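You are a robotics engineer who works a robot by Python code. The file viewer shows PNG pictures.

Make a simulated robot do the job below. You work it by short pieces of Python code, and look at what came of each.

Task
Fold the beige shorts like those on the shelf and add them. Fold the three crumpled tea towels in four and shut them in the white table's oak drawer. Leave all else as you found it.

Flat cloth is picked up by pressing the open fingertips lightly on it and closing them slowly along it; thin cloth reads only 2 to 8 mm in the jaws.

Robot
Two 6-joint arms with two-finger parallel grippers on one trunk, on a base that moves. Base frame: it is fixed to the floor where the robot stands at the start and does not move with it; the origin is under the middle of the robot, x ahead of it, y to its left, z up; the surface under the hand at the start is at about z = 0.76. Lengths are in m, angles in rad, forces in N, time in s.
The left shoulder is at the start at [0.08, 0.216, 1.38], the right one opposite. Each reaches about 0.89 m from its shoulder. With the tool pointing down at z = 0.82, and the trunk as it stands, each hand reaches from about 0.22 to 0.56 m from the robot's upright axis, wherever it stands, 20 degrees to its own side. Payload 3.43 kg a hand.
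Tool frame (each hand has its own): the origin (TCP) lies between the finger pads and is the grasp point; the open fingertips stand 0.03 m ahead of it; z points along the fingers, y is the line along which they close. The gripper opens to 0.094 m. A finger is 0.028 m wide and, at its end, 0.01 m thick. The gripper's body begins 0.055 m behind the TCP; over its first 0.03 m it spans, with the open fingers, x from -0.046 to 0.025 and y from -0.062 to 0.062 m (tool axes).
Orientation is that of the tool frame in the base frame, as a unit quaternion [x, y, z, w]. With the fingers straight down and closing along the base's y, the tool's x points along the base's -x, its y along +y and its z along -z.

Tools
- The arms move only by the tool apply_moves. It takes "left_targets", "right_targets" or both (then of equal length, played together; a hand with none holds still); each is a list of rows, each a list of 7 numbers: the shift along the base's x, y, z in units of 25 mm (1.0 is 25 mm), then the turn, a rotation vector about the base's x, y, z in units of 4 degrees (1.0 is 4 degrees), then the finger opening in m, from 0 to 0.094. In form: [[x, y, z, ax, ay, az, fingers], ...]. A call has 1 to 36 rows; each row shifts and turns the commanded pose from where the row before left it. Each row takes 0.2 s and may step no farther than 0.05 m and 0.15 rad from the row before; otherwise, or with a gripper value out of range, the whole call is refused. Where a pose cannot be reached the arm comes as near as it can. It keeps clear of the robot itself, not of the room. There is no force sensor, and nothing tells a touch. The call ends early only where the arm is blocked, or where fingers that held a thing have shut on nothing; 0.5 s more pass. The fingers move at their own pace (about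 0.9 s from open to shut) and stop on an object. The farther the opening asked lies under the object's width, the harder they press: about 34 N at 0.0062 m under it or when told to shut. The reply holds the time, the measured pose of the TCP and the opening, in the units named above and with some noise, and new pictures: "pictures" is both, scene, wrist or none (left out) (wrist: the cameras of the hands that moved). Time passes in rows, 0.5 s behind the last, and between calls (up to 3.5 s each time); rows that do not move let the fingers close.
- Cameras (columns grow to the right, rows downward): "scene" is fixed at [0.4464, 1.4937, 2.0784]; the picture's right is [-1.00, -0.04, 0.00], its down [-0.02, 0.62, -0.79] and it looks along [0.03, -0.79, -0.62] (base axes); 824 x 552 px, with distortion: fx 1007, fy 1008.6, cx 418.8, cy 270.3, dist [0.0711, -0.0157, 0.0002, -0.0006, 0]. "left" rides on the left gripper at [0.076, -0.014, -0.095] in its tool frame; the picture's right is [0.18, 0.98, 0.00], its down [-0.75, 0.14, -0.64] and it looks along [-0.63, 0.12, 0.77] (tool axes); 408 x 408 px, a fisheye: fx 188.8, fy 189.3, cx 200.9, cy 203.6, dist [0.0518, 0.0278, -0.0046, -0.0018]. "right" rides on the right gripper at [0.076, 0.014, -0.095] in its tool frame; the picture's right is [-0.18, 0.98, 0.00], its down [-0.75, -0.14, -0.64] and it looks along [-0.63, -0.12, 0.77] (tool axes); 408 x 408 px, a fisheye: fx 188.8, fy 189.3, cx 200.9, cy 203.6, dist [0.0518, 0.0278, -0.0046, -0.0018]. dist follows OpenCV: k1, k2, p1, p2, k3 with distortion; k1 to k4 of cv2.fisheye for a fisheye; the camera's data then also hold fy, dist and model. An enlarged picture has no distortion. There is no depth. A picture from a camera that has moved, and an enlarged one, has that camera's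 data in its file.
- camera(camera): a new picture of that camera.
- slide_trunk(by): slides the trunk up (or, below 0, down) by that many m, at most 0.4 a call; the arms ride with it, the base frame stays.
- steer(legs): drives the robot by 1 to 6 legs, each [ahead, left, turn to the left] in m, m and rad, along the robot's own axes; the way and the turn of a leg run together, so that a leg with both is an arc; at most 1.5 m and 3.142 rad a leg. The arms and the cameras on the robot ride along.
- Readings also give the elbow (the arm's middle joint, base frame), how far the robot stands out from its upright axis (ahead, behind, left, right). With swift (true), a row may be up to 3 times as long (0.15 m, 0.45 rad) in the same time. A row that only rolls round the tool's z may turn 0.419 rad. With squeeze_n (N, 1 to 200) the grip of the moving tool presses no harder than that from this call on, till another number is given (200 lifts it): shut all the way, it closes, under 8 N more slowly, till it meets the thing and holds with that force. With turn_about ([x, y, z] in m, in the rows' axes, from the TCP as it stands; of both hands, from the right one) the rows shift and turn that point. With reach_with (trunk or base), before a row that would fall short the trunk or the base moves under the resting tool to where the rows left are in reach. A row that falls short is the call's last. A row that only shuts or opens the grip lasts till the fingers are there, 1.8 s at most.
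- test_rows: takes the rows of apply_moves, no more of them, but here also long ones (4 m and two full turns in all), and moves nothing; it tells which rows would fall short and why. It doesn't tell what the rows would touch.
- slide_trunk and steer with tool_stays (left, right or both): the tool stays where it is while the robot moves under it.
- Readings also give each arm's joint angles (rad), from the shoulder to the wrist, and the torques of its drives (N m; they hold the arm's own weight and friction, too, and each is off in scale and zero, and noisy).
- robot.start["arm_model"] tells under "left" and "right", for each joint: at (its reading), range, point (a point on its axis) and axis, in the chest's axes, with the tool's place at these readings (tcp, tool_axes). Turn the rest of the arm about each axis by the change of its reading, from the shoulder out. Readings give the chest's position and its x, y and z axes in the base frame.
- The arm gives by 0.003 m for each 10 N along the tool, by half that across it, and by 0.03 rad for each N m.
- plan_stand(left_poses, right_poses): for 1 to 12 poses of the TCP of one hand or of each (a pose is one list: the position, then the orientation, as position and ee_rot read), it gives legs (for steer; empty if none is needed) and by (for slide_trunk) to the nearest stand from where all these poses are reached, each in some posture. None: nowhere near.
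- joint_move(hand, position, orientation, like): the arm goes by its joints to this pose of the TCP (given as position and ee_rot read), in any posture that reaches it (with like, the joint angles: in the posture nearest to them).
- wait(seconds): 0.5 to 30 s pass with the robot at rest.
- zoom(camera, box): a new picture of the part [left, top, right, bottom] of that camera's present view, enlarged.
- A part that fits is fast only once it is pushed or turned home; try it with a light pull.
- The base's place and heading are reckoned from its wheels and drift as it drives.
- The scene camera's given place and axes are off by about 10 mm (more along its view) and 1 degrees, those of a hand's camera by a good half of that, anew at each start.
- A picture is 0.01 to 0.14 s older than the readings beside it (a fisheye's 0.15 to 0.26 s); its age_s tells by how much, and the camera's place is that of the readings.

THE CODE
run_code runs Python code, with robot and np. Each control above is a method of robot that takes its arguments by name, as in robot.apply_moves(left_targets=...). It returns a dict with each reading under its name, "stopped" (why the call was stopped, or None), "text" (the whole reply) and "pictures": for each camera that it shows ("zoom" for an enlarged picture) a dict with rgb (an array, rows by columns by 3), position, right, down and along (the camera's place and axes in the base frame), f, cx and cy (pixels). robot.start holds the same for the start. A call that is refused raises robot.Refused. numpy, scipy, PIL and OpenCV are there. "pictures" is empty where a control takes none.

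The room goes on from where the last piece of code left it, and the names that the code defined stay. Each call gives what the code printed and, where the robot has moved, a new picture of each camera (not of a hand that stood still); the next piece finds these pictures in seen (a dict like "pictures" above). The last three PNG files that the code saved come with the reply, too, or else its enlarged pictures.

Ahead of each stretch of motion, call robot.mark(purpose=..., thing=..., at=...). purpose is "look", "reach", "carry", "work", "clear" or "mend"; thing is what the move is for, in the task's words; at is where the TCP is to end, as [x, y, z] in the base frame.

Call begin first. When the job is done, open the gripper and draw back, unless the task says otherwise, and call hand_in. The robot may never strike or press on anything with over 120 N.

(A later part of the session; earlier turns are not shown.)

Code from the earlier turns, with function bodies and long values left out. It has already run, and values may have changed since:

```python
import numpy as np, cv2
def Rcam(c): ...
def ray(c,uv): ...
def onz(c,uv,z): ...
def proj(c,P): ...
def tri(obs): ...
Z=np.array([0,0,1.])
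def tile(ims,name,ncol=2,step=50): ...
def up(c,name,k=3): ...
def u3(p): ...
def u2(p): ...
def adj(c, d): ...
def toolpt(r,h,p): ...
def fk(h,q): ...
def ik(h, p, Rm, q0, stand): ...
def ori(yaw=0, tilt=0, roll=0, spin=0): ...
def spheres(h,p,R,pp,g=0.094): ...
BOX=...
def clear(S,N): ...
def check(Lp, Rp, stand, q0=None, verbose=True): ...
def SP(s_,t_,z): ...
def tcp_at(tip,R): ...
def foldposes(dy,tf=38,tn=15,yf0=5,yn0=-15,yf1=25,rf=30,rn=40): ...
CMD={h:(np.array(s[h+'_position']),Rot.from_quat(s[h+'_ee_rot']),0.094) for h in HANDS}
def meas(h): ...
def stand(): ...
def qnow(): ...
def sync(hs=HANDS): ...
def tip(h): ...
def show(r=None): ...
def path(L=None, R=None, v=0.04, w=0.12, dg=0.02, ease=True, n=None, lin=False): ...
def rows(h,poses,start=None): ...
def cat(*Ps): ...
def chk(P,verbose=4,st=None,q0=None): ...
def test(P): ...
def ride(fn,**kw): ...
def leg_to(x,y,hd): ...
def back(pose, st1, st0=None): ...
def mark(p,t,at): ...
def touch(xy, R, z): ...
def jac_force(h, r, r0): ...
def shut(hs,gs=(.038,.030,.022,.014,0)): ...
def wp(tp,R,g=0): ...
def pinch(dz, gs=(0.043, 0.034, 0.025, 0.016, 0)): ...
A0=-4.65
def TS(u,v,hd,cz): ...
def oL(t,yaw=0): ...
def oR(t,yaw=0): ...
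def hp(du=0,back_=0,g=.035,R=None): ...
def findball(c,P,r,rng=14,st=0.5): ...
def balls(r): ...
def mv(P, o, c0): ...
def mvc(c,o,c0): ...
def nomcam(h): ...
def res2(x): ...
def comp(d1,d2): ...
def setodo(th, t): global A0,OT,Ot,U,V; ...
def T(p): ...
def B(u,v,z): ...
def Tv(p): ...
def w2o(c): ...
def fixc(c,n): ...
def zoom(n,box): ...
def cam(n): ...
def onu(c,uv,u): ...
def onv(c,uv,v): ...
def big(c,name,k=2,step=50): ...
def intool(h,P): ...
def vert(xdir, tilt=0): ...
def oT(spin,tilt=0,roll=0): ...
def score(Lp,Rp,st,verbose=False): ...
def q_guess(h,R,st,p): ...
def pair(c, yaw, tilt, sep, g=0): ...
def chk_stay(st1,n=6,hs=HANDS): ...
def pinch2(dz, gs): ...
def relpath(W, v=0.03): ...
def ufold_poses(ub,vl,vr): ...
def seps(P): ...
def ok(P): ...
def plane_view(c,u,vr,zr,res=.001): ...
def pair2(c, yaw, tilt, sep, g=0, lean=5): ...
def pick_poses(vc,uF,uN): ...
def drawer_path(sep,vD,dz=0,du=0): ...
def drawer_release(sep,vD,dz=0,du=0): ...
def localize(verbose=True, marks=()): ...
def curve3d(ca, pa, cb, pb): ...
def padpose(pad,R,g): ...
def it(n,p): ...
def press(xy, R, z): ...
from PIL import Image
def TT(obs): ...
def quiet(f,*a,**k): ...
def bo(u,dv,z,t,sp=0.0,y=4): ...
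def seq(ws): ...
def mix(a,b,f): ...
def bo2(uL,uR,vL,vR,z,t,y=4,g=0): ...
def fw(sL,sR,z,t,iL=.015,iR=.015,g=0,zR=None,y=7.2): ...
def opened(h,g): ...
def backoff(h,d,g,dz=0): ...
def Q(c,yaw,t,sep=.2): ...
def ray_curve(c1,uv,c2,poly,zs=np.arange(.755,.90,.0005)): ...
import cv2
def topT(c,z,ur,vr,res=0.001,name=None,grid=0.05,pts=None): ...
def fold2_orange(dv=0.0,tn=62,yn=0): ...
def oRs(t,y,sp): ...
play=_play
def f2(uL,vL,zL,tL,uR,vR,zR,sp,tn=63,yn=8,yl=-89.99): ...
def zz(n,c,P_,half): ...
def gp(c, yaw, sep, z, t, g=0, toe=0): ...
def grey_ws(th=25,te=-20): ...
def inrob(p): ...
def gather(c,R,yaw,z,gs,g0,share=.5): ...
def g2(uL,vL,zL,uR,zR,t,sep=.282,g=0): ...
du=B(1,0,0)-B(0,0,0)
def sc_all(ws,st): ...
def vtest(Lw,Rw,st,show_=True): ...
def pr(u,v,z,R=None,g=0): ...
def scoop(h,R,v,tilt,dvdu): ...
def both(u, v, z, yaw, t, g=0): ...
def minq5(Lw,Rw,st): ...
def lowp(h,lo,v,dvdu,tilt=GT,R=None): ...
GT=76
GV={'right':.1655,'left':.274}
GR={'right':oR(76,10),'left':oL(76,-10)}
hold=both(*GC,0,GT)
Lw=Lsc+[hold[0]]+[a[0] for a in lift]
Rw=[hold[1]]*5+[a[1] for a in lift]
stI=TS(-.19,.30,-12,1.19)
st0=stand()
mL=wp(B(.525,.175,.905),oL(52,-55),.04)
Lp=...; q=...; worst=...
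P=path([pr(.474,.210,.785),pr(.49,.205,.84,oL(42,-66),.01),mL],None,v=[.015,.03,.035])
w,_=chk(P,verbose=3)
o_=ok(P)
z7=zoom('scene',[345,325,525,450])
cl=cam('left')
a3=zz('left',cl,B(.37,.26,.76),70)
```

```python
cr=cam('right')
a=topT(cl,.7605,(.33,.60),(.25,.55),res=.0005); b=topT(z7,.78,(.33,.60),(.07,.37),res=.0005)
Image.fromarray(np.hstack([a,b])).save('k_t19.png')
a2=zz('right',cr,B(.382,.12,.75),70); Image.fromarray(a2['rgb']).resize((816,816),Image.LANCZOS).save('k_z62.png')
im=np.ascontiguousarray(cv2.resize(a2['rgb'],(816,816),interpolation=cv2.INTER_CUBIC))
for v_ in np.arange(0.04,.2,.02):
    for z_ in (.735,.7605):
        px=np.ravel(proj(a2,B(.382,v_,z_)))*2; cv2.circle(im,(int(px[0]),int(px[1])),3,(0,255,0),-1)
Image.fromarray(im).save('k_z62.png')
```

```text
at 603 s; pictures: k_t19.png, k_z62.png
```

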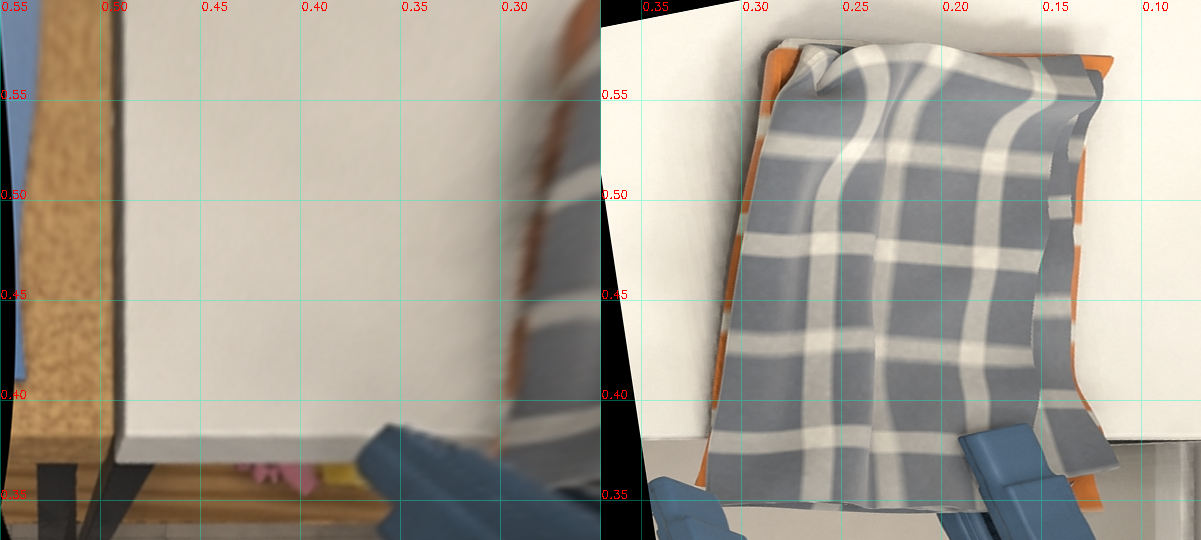

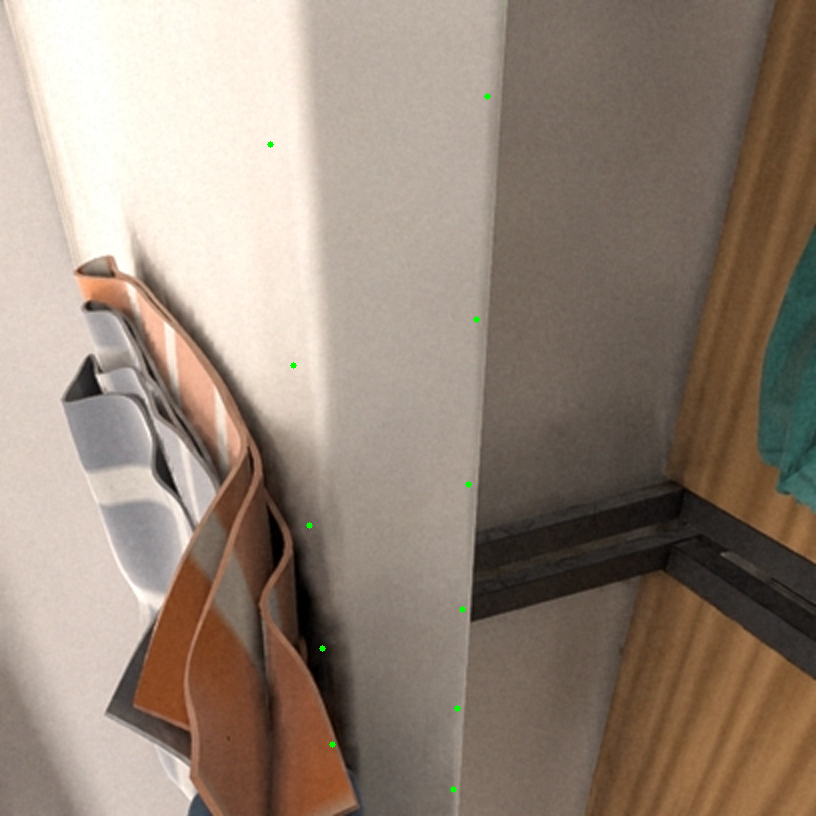

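```python
GC=np.array([.377,.22,.7745]); hold=both(*GC,0,GT)
RL5=oL(82,-10)
Lw=[wp(B(.315,.36,.805),oL(68,-14),.06),wp(B(.315,.287,.757),RL5,.076)]
Rw=[wp(B(.381,.172,.7745),oR(76,10.7),0),hold[1]]
P=path(Lw,Rw,v=.03,w=.12)
w,_=chk(P,verbose=3); o_=ok(P)
if w>0 and o_:
    mark('reach','orange and grey tea towels',Lw[-1][0])
    play(P); show()
    z7=zoom('scene',[345,325,525,450]); Image.fromarray(z7['rgb']).resize((1236,858),Image.LANCZOS).save('k_z63.png')
    cl=cam('left'); a3=zz('left',cl,B(.365,.275,.755),70); Image.fromarray(a3['rgb']).resize((900,900),Image.LANCZOS).save('k_z64.png')
```

```text
0 l e0.000 q[ 0.09 -0.26  2.46  0.21 -1.27 -1.78] dq0.10 m0.11 (0.136, 'table', 'finger') | r e0.000 q[-0.37 -0.13  1.83  0.02 -0.38 -1.59] dq0.00 m0.73 (0.048, 'table', 'finger') | arms 0.216 finger/body
 3 l e0.000 q[-0.3  -0.46  2.29 -0.35 -0.68 -1.21] dq0.30 m0.28 (0.126, 'table', 'finger') | r e0.000 q[-0.36 -0.15  1.85  0.01 -0.38 -1.58] dq0.01 m0.71 (0.052, 'table', 'finger') | arms 0.148 body/body
 6 l e0.000 q[-0.63 -0.37  1.95 -1.28 -0.65 -0.24] dq0.26 m0.62 (0.119, 'table', 'finger') | r e0.000 q[-0.36 -0.16  1.86 -0.05 -0.38 -1.52] dq0.02 m0.70 (0.055, 'table', 'finger') | arms 0.085 body/body
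 7 l e0.000 q[-0.67 -0.35  1.89 -1.38 -0.68 -0.13] dq0.11 m0.68 (0.117, 'table', 'finger') | r e0.000 q[-0.36 -0.16  1.86 -0.05 -0.38 -1.52] dq0.01 m0.70 (0.056, 'table', 'finger') | arms 0.078 body/body
rows 8 worst 0.016
t 608.4 stopped None stand [-0.1655  0.3142 -0.228   1.1887]
left p [0.3008 0.2827 0.7612] T [0.2854 0.2914 0.7612] err [-0.4 -0.7  0. ] rot [ 0.3 -0.1  0.1] g 0.0769 q [-0.68 -0.35  1.89 -1.38 -0.69 -0.13] tq [ 0.59  2.22  9.65 -0.64  0.14  0.06]
right p [0.3564 0.1488 0.7821] T [0.3474 0.1604 0.7821] err [-0.9 -0.4  0.3] rot [0.  0.  0.1] g 0.0105 q [-0.36 -0.16  1.87 -0.05 -0.38 -1.52] tq [ 0.21  6.65  8.66 -0.05  1.24 -0.1 ]
at 610 s; pictures: scene, right, left, k_z63.png, k_z64.png
```

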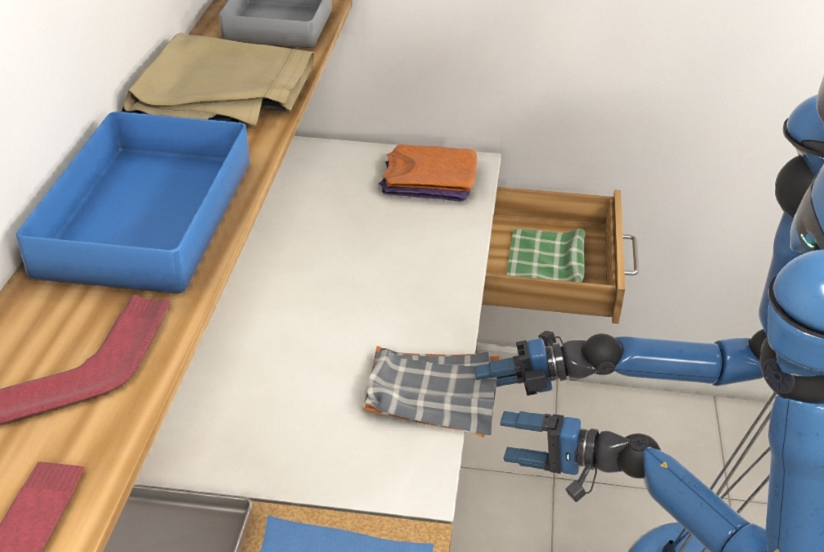

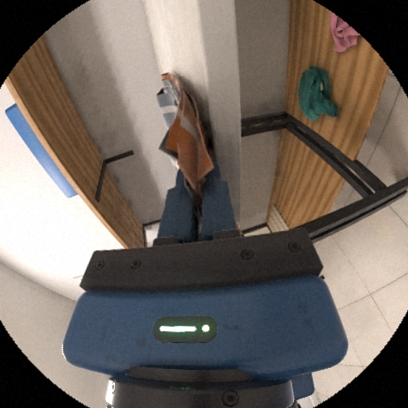

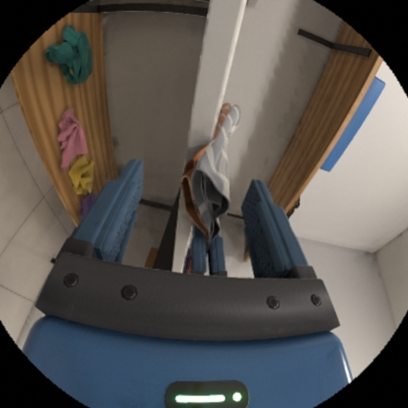

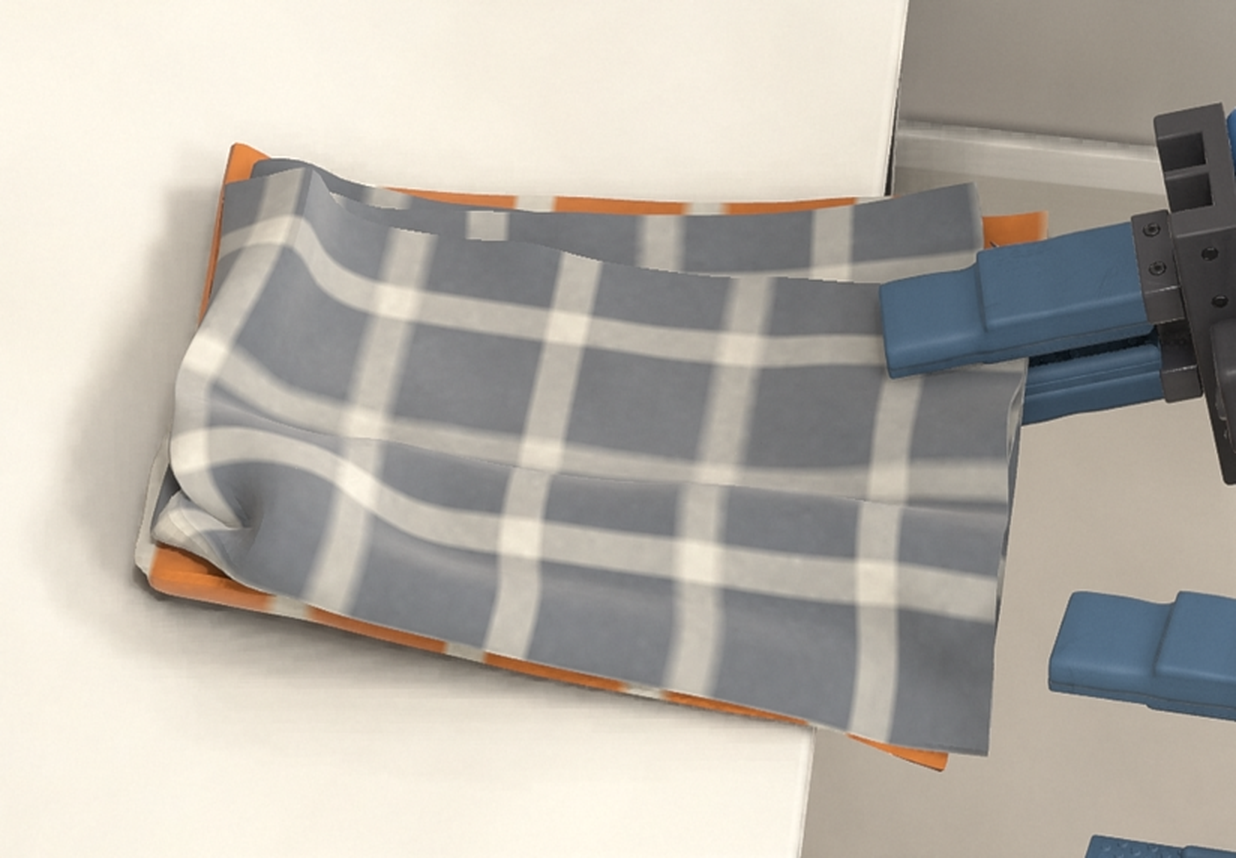

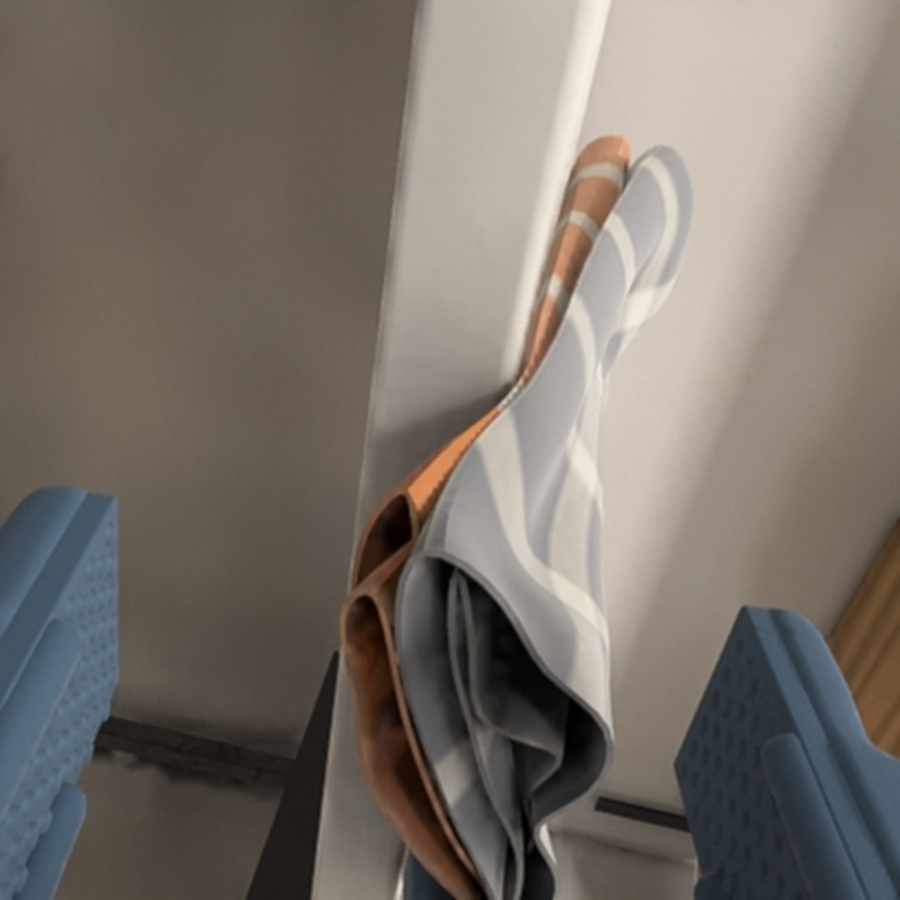

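```python
GV['left']=.276
lo=[(.345,.724,.078),(.377,.724,.078)]
P=path(lowp('left',lo,GV['left'],-.176,82,RL5),None,v=.018)
tail=[]
for (u,z,g,t) in [(.3765,.732,.066,82),(.376,.741,.054,82),(.3755,.749,.042,82),(.3755,.756,.032,81),(.376,.762,.022,80)]:
    tail+=lowp('left',[(u,z,g)],GV['left'],-.176,t,oL(t,-10))
P['left']=list(P['left'])+tail
w,_=chk(P,verbose=3); o_=ok(P)
if w>0 and o_:
    mark('work','orange and grey tea towels',P['left'][-1][0])
    play(P); show()
    cl=cam('left'); a3=zz('left',cl,tip('left')-du*.012,55); Image.fromarray(a3['rgb']).resize((900,900),Image.LANCZOS).save('k_z65.png')
```

```text
0 l e0.000 q[-0.65 -0.34  1.89 -1.37 -0.66 -0.15] dq0.03 m0.68 (0.113, 'table', 'finger') | r e0.000 q[-0.36 -0.16  1.86 -0.06 -0.38 -1.51] dq0.01 m0.70 (0.056, 'table', 'finger') | arms 0.075 body/body
 3 l e0.000 q[-0.55 -0.24  1.83 -1.29 -0.57 -0.24] dq0.03 m0.74 (0.071, 'table', 'finger') | r e0.000 q[-0.36 -0.16  1.86 -0.06 -0.38 -1.51] dq0.00 m0.70 (0.056, 'table', 'finger') | arms 0.055 body/body
 6 l e0.000 q[-0.52 -0.2   1.8  -1.26 -0.55 -0.28] dq0.01 m0.77 (0.052, 'table', 'finger') | r e0.000 q[-0.36 -0.16  1.86 -0.06 -0.38 -1.51] dq0.00 m0.70 (0.056, 'table', 'finger') | arms 0.050 body/body
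 9 l e0.000 q[-0.52 -0.21  1.84 -1.18 -0.57 -0.37] dq0.06 m0.73 (0.053, 'table', 'finger') | r e0.000 q[-0.36 -0.16  1.86 -0.06 -0.38 -1.51] dq0.00 m0.70 (0.056, 'table', 'finger') | arms 0.049 body/body
10 l e0.000 q[-0.52 -0.21  1.85 -1.12 -0.58 -0.42] dq0.05 m0.71 (0.053, 'table', 'finger') | r e0.000 q[-0.36 -0.16  1.86 -0.06 -0.38 -1.51] dq0.00 m0.70 (0.056, 'table', 'finger') | arms 0.048 body/body
rows 11 worst 0.048
t 615.0 stopped None stand [-0.1655  0.3142 -0.228   1.1887]
left p [0.363  0.2706 0.7778] T [0.3481 0.2823 0.7778] err [-0.7  0.  -0.2] rot [0.3 0.  0.2] g 0.0223 q [-0.52 -0.22  1.86 -1.13 -0.59 -0.42] tq [ 0.2   3.98 10.23 -0.56  0.46  0.07]
right p [0.3564 0.1489 0.7821] T [0.3474 0.1605 0.7821] err [-0.9 -0.3  0.3] rot [0.  0.  0.1] g 0.0105 q [-0.36 -0.16  1.87 -0.05 -0.38 -1.52] tq [ 0.2   7.04  8.56  0.02  1.2  -0.12]
at 616 s; pictures: scene, left, k_z65.png
```

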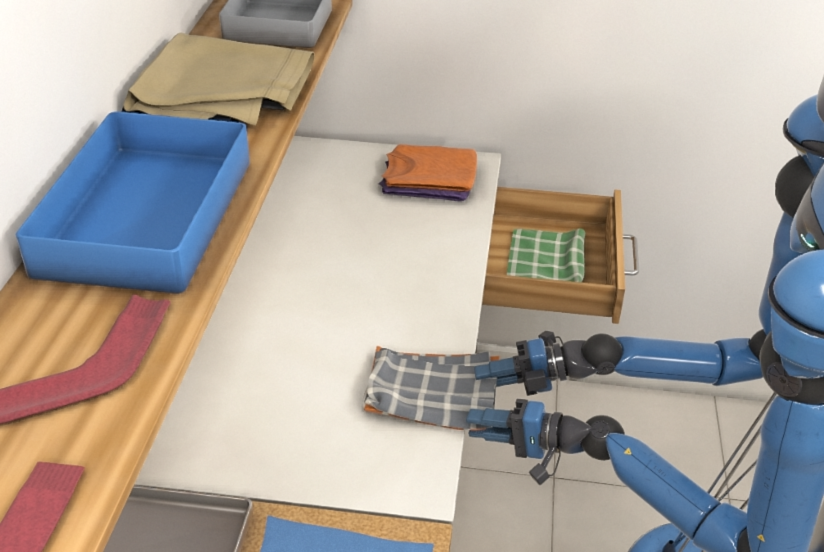

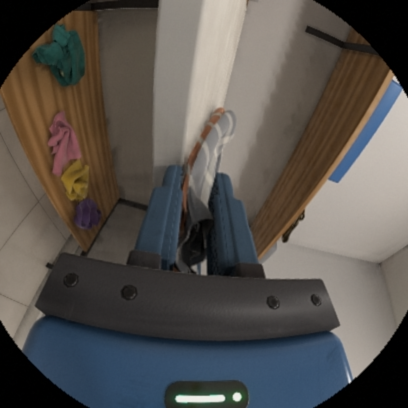

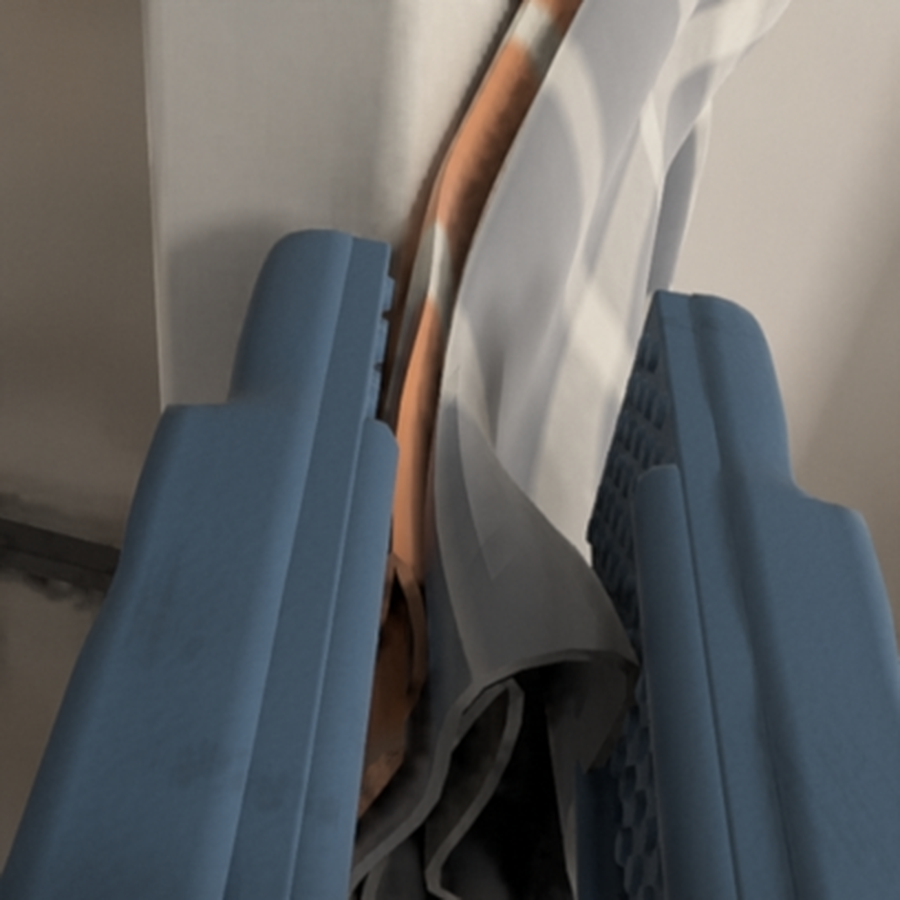

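```python
GR['left']=oL(76,-10); hold=both(*GC,0,GT)
play({'left':[wp(B(.3778,.2765,.7738),oL(78,-10),.022),(hold[0][0],hold[0][1],.022),hold[0]]}); show()
cl=cam('left'); a3=zz('left',cl,tip('left')-du*.012,55); Image.fromarray(a3['rgb']).resize((816,816),Image.LANCZOS).save('k_z66.png')
z7=zoom('scene',[345,325,525,450]); Image.fromarray(z7['rgb']).resize((1236,858),Image.LANCZOS).save('k_z67.png')
```

```text
t 623.9 stopped None stand [-0.1655  0.3142 -0.228   1.1887]
left p [0.3627 0.2693 0.7823] T [0.3479 0.281  0.7823] err [-0.5  0.   0.5] rot [0.  0.2 0.1] g 0.0092 q [-0.52 -0.21  1.91 -0.95 -0.65 -0.59] tq [ 0.62  4.34  9.87 -0.59  0.79  0.05]
right p [0.3564 0.1489 0.7821] T [0.3474 0.1605 0.7821] err [-0.9 -0.3  0.3] rot [0.  0.  0.1] g 0.0105 q [-0.36 -0.16  1.87 -0.05 -0.38 -1.52] tq [ 0.2   7.    8.42  0.03  1.24 -0.13]
at 626 s; pictures: scene, left, k_z66.png, k_z67.png
```

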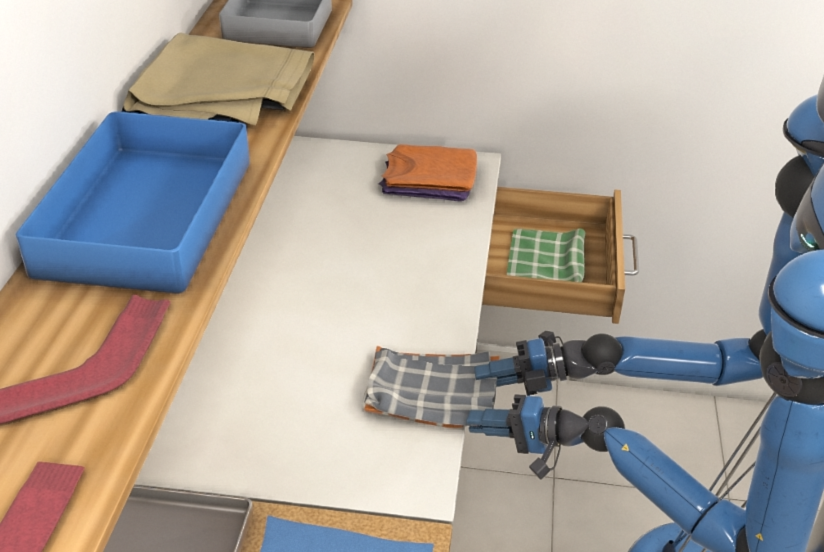

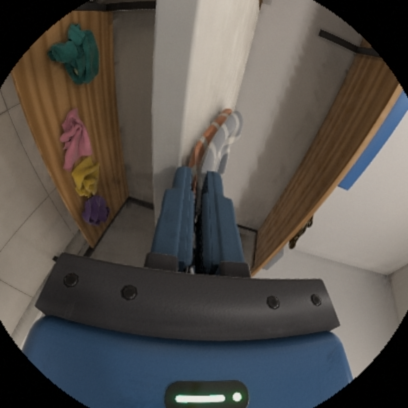

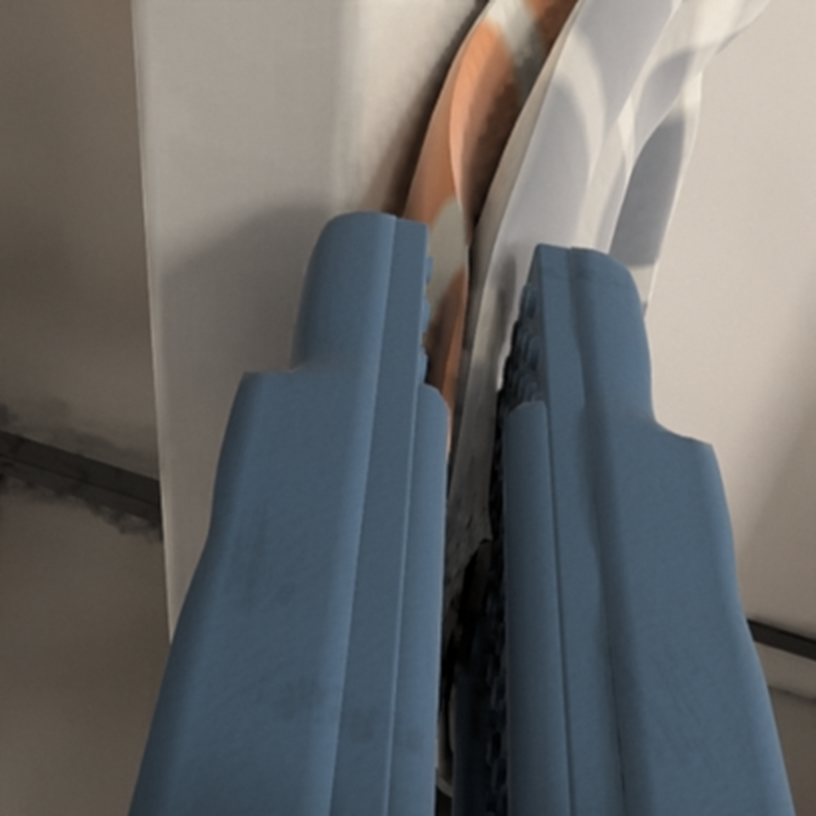

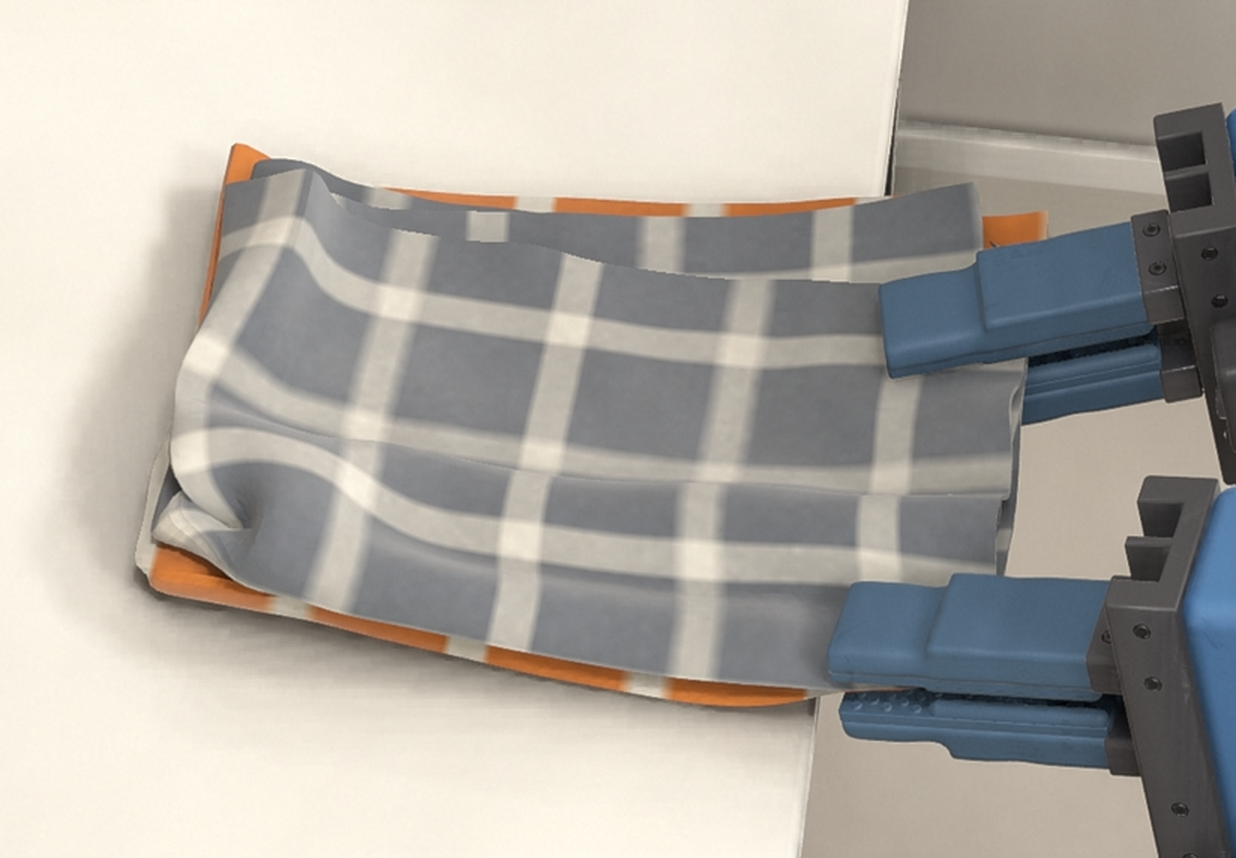

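```python
lift=[both(.379,.22,.80,0,72),both(.392,.22,.86,0,60),both(.415,.22,.925,0,52),both(.425,.22,.975,-3,50)]
L_,R_=seq(lift); P=path(L_,R_,v=.024,w=.09)
w,_=chk(P,verbose=3); o_=ok(P)
if w>0 and o_:
    mark('carry','orange and grey tea towels',B(.425,.22,.99))
    play(P); show()
    z7=zoom('scene',[335,270,535,450]); Image.fromarray(z7['rgb']).save('k_z68.png')
    cr=cam('right'); cl=cam('left')
    a2=zz('right',cr,tip('right')-Z*.06,130); a3=zz('left',cl,tip('left')-Z*.06,130)
    Image.fromarray(np.hstack([a2['rgb'],a3['rgb']])).resize((1600,800),Image.LANCZOS).save('k_z69.png')
```

```text
0 l e0.000 q[-0.52 -0.19  1.94 -0.87 -0.68 -0.68] dq0.08 m0.62 (0.06, 'table', 'finger') | r e0.000 q[-0.36 -0.15  1.9  -0.04 -0.45 -1.52] dq0.07 m0.66 (0.06, 'table', 'finger') | arms 0.046 body/body
 3 l e0.000 q[-0.46 -0.07  2.15 -0.46 -1.06 -1.08] dq0.15 m0.41 (0.111, 'table', 'body') | r e0.000 q[-0.35 -0.02  2.09  0.01 -0.96 -1.54] dq0.19 m0.47 (0.111, 'table', 'body') | arms 0.046 body/body
 6 l e0.000 q[-0.39  0.15  2.22 -0.3  -1.46 -1.24] dq0.12 m0.34 (0.161, 'table', 'body') | r e0.000 q[-0.33  0.22  2.13  0.04 -1.39 -1.53] dq0.12 m0.43 (0.161, 'table', 'body') | arms 0.046 body/body
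 9 l e0.000 q[-0.33  0.36  2.23 -0.19 -1.72 -1.35] dq0.07 m0.29 (0.22, 'table', 'body') | r e0.000 q[-0.34  0.42  2.13  0.   -1.66 -1.48] dq0.07 m0.35 (0.221, 'table', 'body') | arms 0.046 body/body
10 l e0.000 q[-0.32  0.39  2.23 -0.18 -1.75 -1.36] dq0.03 m0.26 (0.228, 'table', 'body') | r e0.000 q[-0.34  0.44  2.13 -0.01 -1.69 -1.47] dq0.03 m0.31 (0.23, 'table', 'body') | arms 0.046 body/body
rows 11 worst 0.039
t 630.4 stopped None stand [-0.1655  0.3142 -0.228   1.1887]
left p [0.4195 0.2679 0.9942] T [0.4047 0.2824 0.9942] err [-0.9  0.3  0.1] rot [ 0.  -0.1  0. ] g 0.0088 q [-0.32  0.38  2.24 -0.18 -1.75 -1.36] tq [ 0.56 10.72  6.29 -0.24  1.08  0.11]
right p [0.4077 0.1474 0.9943] T [0.3987 0.1615 0.9943] err [-0.6 -0.6  0.2] rot [ 0.1 -0.   0.2] g 0.0105 q [-0.34  0.44  2.14 -0.   -1.7  -1.47] tq [ 0.53 14.21  6.19  0.17  1.09 -0.12]
at 633 s; pictures: scene, right, left, k_z68.png, k_z69.png
```

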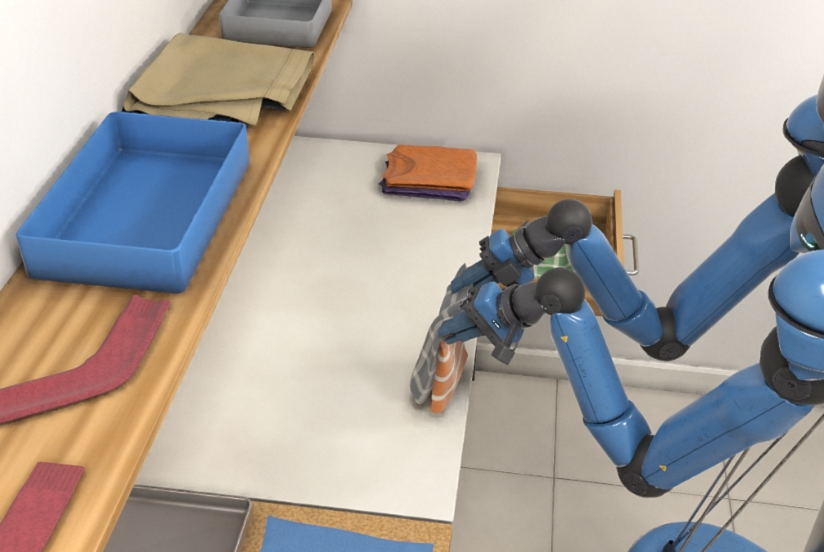

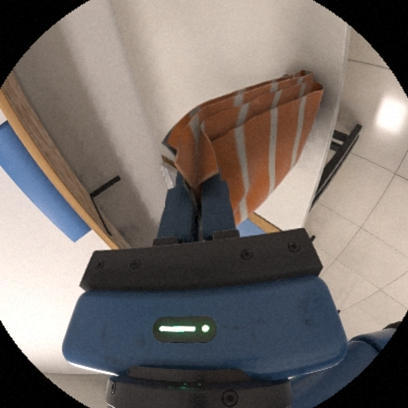

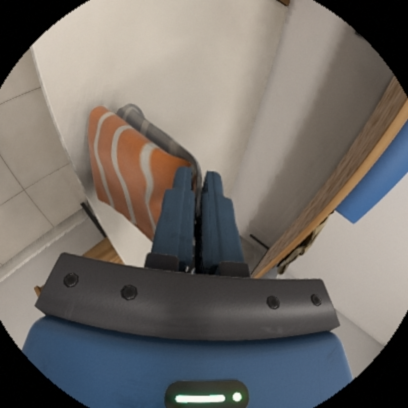

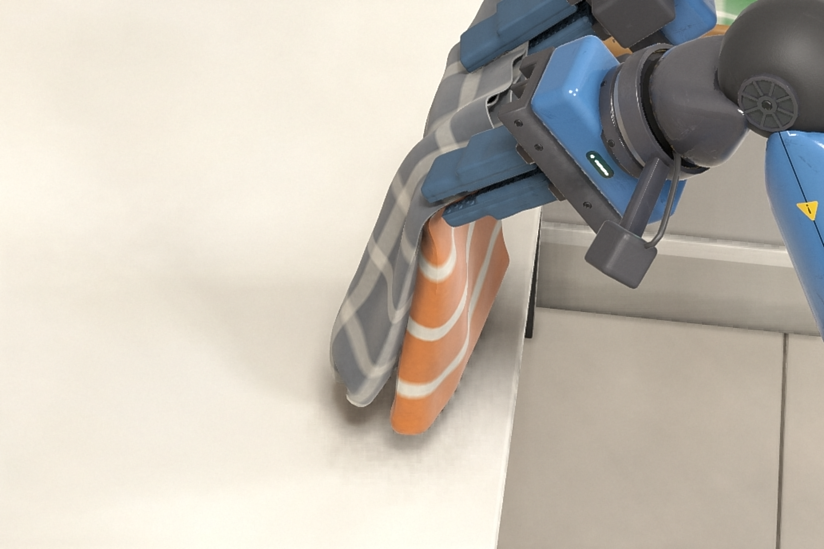

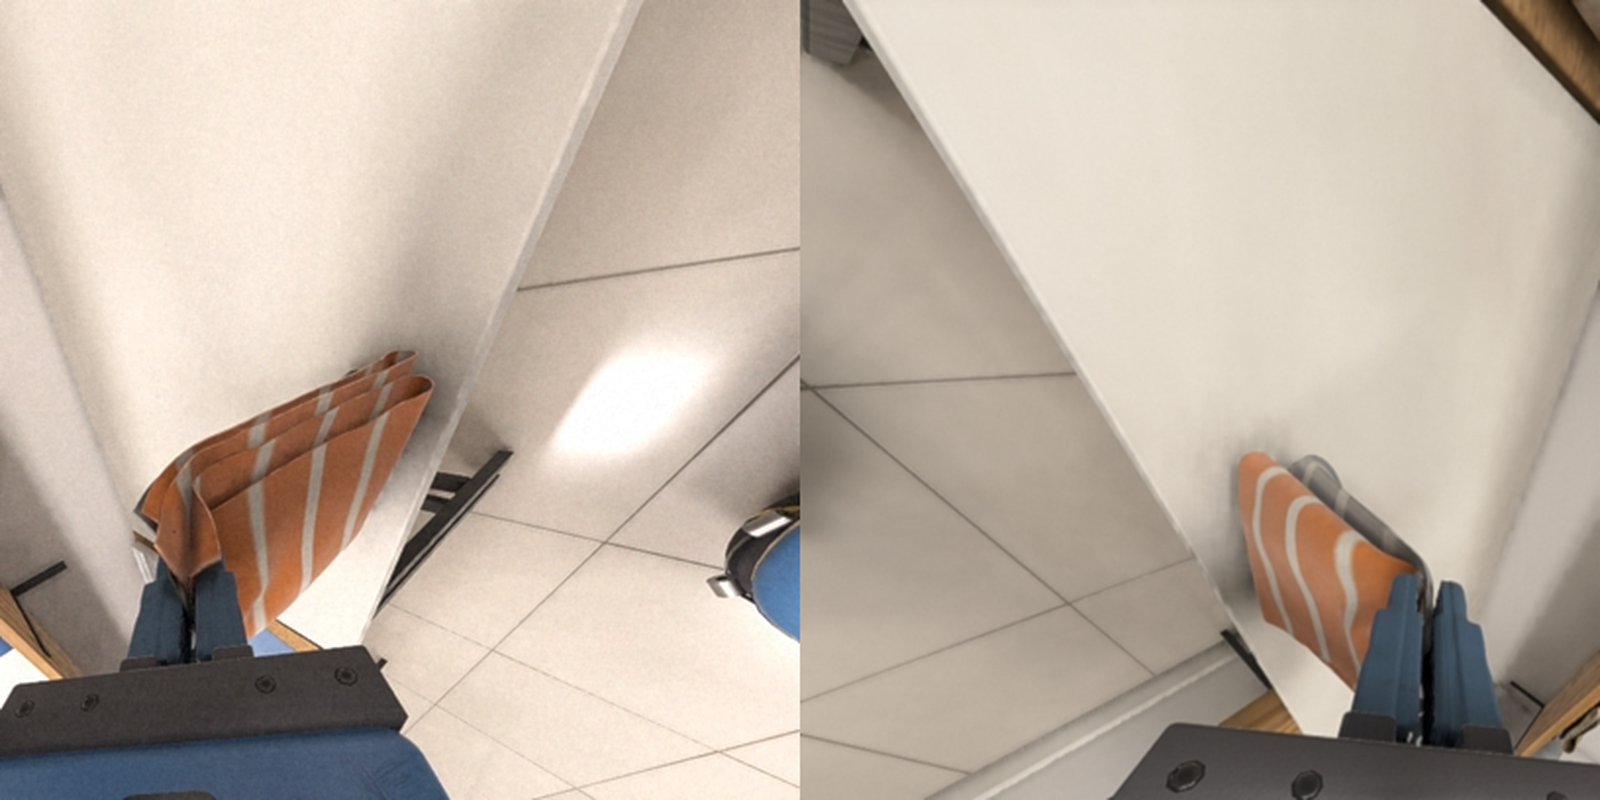

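```python
k=408/800
print('orange spine low',TT([(z7,(408,433)),(a3,((1252-800)*k,452*k))]))
print('grey spine low',TT([(z7,(358,405)),(a3,((1305-800)*k,456*k))]))
print('orange open low',TT([(z7,(508,262)),(a2,(432*k,383*k))]), TT([(z7,(508,262)),(a3,((1264-800)*k,622*k))]))
print(T(tip('left')),T(tip('right')))
zd=zoom('scene',[490,180,650,330]); Image.fromarray(zd['rgb']).save('k_z70.png')
a4=zz('right',cr,B(.25,-.39,.66),40); Image.fromarray(a4['rgb']).resize((816,816),Image.LANCZOS).save('k_z71.png')
```

```text
orange spine low (array([0.44  , 0.2824, 0.7959]), array([0.0023, 0.0023]))
grey spine low (array([0.4695, 0.2804, 0.8132]), array([0.0028, 0.0028]))
orange open low (array([0.393 , 0.1254, 0.7887]), array([0.0027, 0.0027])) (array([0.3939, 0.1593, 0.8226]), array([0.0012, 0.0012]))
[0.427  0.2762 0.9752] [0.4216 0.1651 0.9752]
at 636 s; pictures: k_z70.png, k_z71.png
```

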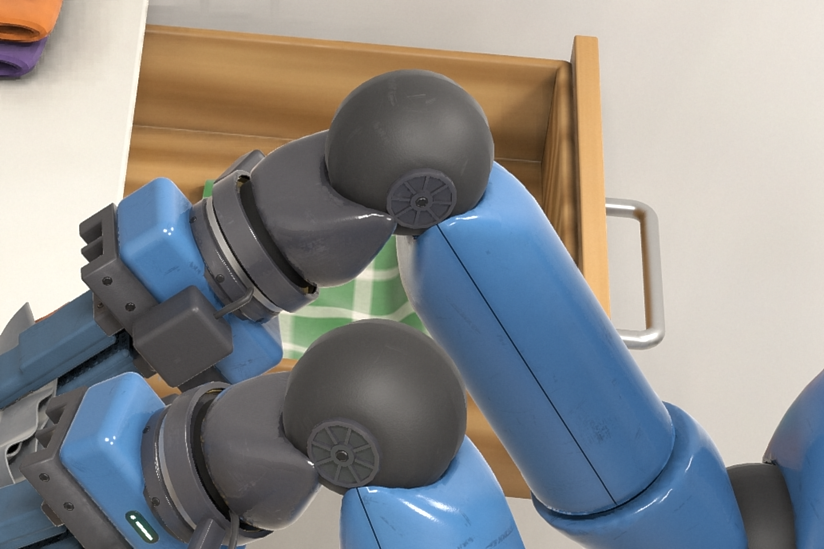

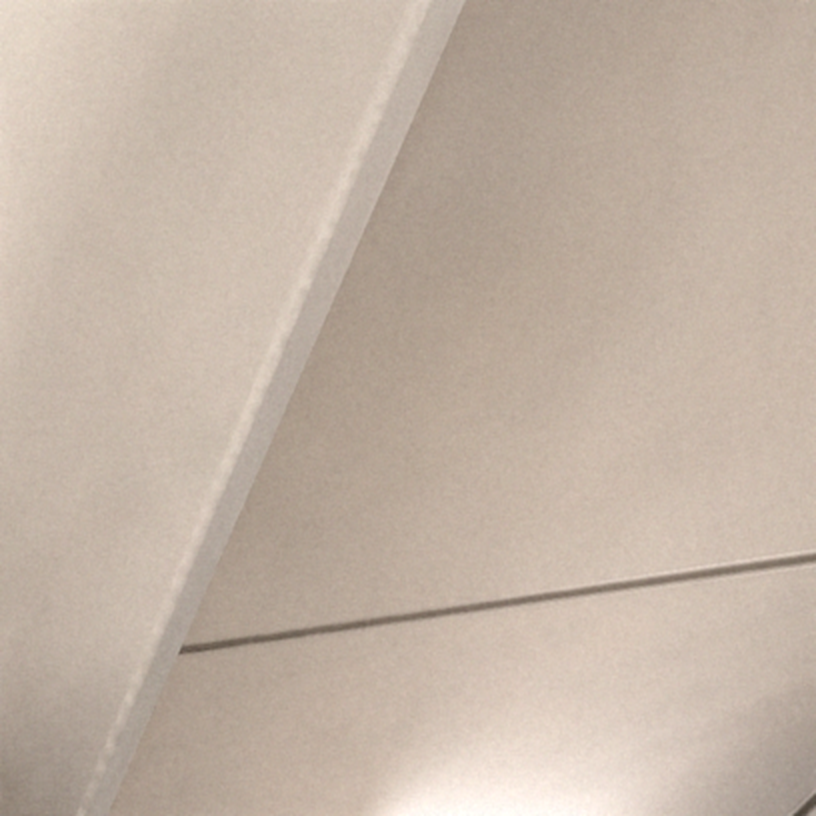

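```python
uc=.262
car=both(uc,-.45,.98,-80,48)
lay=[car,both(uc,-.50,.91,-78,42),both(uc,-.515,.845,-78,40),both(uc,-.47,.815,-82,37),both(uc,-.40,.76,-87,30),both(uc,-.35,.71,-90,24),both(uc,-.32,.684,-90,22)]
Lw,Rw=seq(lay)
RPush=oR(35,-40)
pushR=[wp(B(u,-.395,.68),RPush,0) for u in (.02,.12,.24,.34)]
parkL=wp(B(.42,-.2,.93),oL(35,-70),.03)
BOXs=dict(BOX)
res=[]
for u in (0.0,.04,.08,.12):
  for v in (.06,.10,.14,.18):
    for hd in (-85,-78,-70,-62):
        st=TS(u,v,hd,1.19); s_=quiet(score,Lw,Rw,st)
        for k_ in ('dr_front','dr_handle','dr_left','dr_right','dr_floor'): BOX.pop(k_)
        s2=quiet(score,[parkL]*4,pushR,st); BOX.update(BOXs)
        res.append((round(float(min(s_,s2)),3),round(float(s_),3),round(float(s2),3),u,v,hd))
res.sort(reverse=True); print(*res[:24],sep='\n')
```

```text
(-0.067, 0.008, -0.067, 0.0, 0.18, -62)
(-0.091, 0.008, -0.091, 0.04, 0.18, -62)
(-0.113, 0.008, -0.113, 0.08, 0.18, -62)
(-0.117, 0.008, -0.117, 0.0, 0.18, -70)
(-0.128, 0.008, -0.128, 0.0, 0.14, -62)
(-0.131, 0.008, -0.131, 0.12, 0.18, -62)
(-0.137, 0.008, -0.137, 0.08, 0.18, -78)
(-0.138, 0.008, -0.138, 0.04, 0.14, -70)
(-0.139, 0.008, -0.139, 0.04, 0.1, -62)
(-0.142, 0.008, -0.142, 0.08, 0.14, -70)
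(-0.142, 0.008, -0.142, 0.04, 0.18, -70)
(-0.143, 0.008, -0.143, 0.04, 0.18, -78)
(-0.144, 0.008, -0.144, 0.04, 0.18, -85)
(-0.147, 0.008, -0.147, 0.12, 0.18, -78)
(-0.149, 0.008, -0.149, 0.08, 0.1, -62)
(-0.151, 0.008, -0.151, 0.12, 0.14, -62)
(-0.151, 0.008, -0.151, 0.08, 0.14, -62)
(-0.152, 0.008, -0.152, 0.0, 0.14, -78)
(-0.153, 0.008, -0.153, 0.04, 0.14, -62)
(-0.154, 0.008, -0.154, 0.0, 0.1, -70)
(-0.156, 0.008, -0.156, 0.12, 0.14, -70)
(-0.157, 0.008, -0.157, 0.0, 0.18, -85)
(-0.158, 0.008, -0.158, 0.0, 0.1, -62)
(-0.159, 0.008, -0.159, 0.0, 0.06, -62)
at 636 s; pictures: none, as the robot has not moved
```

```python
stJ=TS(.04,.14,-70,1.19)
for k_ in ('dr_front','dr_handle','dr_left','dr_right','dr_floor'): BOX.pop(k_)
score([parkL]*4,pushR,stJ,True)
out=[]
for t in (30,45,58):
  for y in (-90,-75,-60,-45):
    for sp in (-90,-45,0):
      Rr=oRs(t,y,sp); pR=[wp(B(u,-.38,.68),Rr,0) for u in (.025,.12,.24,.335)]
      q0={'right':q_guess('right',Rr,stJ,pR[0][0]),'left':qnow()['left']}
      w,_=check(None,pR,stJ,q0,False); out.append((round(float(w),3),t,y,sp))
BOX.update(BOXs)
out.sort(reverse=True); print(out[:14])
```

```text
0 l e0.046 q[ 0.11  0.15  2.57  0.07 -2.01 -1.62] dq1.47 m0.00 (0.05, 'table', 'upper') | r e0.000 q[ 0.18 -0.14  1.97  0.39 -1.36 -2.26] dq0.87 m0.60 (0.239, 'side', 'cam') | arms 0.324 upper/upper
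 1 l e0.046 q[ 0.11  0.15  2.57  0.07 -2.01 -1.62] dq0.00 m0.00 (0.05, 'table', 'upper') | r e0.000 q[-0.12 -0.05  1.88  0.24 -1.27 -1.98] dq0.30 m0.69 (0.239, 'side', 'cam') | arms 0.323 upper/upper
 2 l e0.046 q[ 0.11  0.15  2.57  0.07 -2.01 -1.62] dq0.00 m0.00 (0.05, 'table', 'upper') | r e0.000 q[-0.39  0.14  1.66  0.08 -1.19 -1.71] dq0.27 m0.81 (0.138, 'table', 'body') | arms 0.257 body/fore
 3 l e0.046 q[ 0.11  0.15  2.57  0.07 -2.01 -1.62] dq0.00 m0.00 (0.05, 'table', 'upper') | r e0.000 q[-0.54  0.35  1.37 -0.01 -1.11 -1.55] dq0.29 m0.90 (0.041, 'table', 'body') | arms 0.177 finger/fore
[(0.072, 58, -45, -45), (0.065, 58, -45, -90), (0.059, 45, -45, -45), (0.055, 45, -45, -90), (0.053, 58, -45, 0), (0.048, 58, -60, -45), (0.048, 58, -60, -90), (0.046, 30, -45, -45), (0.043, 45, -45, 0), (0.042, 45, -60, -45), (0.04, 45, -60, -90), (0.04, 30, -45, -90), (0.035, 30, -60, -45), (0.032, 30, -60, -90)]
at 636 s; pictures: none, as the robot has not moved
```

```python
print(vtest(Lw,Rw,stJ))
cL,cR=back(car[0],stJ),back(car[1],stJ); print(T(cL[0]),T(cR[0]))
# where the stack passes during the drive
st0=stand(); lg=leg_to(*stJ[:3]); print(lg)
for f in np.linspace(0,1,6):
    st=tuple(np.array(st0)*(1-f)+np.array(stJ)*f); print(np.round(T(back(cL,st0,st)[0]),3),np.round(T(back(cR,st0,st)[0]),3))
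P=path([cL],[cR],v=.02,w=.07)
w,_=chk(P,verbose=100); o_=ok(P)
if w>0 and o_:
    mark('carry','orange and grey tea towels',car[1][0])
    play(P)
    r=ride(robot.steer,legs=[leg_to(*stJ[:3])]); localize(); sync(); show()
    print(T(np.array([*stand()[:2],0])),np.degrees(stand()[2])-A0, T(tip('left')),T(tip('right')))
    cr=cam('right'); cl=cam('left')
    a2=zz('right',cr,tip('right')-Z*.25,100); a3=zz('left',cl,tip('left')-Z*.25,100)
    Image.fromarray(np.hstack([a2['rgb'],a3['rgb']])).resize((1600,800),Image.LANCZOS).save('k_z72.png')
```

```text
every row is in reach
True
[0.4402 0.2593 0.9986] [0.3984 0.1465 0.9986]
[0.28568061023383934, 0.021490656919077727, -1.0422736686794378]
[0.44  0.259 0.999] [0.398 0.147 0.999]
[0.463 0.099 0.999] [ 0.398 -0.002  0.999]
[ 0.459 -0.053  0.999] [ 0.375 -0.139  0.999]
[ 0.432 -0.193  0.999] [ 0.332 -0.26   0.999]
[ 0.383 -0.316  1.   ] [ 0.272 -0.361  1.   ]
[ 0.318 -0.418  1.   ] [ 0.2   -0.439  1.   ]
 0 l e0.000 q[-0.31  0.4   2.22 -0.15 -1.75 -1.38] dq0.03 m0.26 (0.228, 'table', 'body') | r e0.000 q[-0.35  0.44  2.13 -0.03 -1.7  -1.45] dq0.03 m0.31 (0.231, 'table', 'body') | arms 0.046 body/body
 5 l e0.000 q[-0.21  0.49  2.08  0.14 -1.73 -1.57] dq0.03 m0.28 (0.23, 'table', 'body') | r e0.000 q[-0.42  0.48  2.1  -0.29 -1.77 -1.27] dq0.02 m0.24 (0.237, 'table', 'body') | arms 0.046 body/body
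rows 6 worst 0.036
localize 3 [0.0011 0.0019 0.0053] [ 0.5 -0.5 -0.2 -0.1 -0.8  0.9] total -1.76
t 644.7 stopped None stand [ 0.0495  0.1428 -1.284   1.1887]
left p [ 0.293  -0.4296  0.998 ] T [ 0.3161 -0.4171  0.998 ] err [0. 0. 0.] rot [0. 0. 0.] g 0.0088 q [-0.21  0.49  2.09  0.14 -1.74 -1.56] tq [ 1.22 11.68  7.01  0.    1.11  0.01]
right p [ 0.1732 -0.443   0.998 ] T [ 0.1972 -0.4369  0.998 ] err [0. 0. 0.] rot [0. 0. 0.] g 0.0105 q [-0.42  0.48  2.11 -0.29 -1.78 -1.27] tq [-0.33 15.04  5.84 -0.11  1.   -0.03]
[0.0422 0.1414 0.    ] -70.48262196795265 [ 0.3148 -0.4394  0.978 ] [ 0.2056 -0.4576  0.978 ]
at 647 s; pictures: scene, right, left, k_z72.png
```

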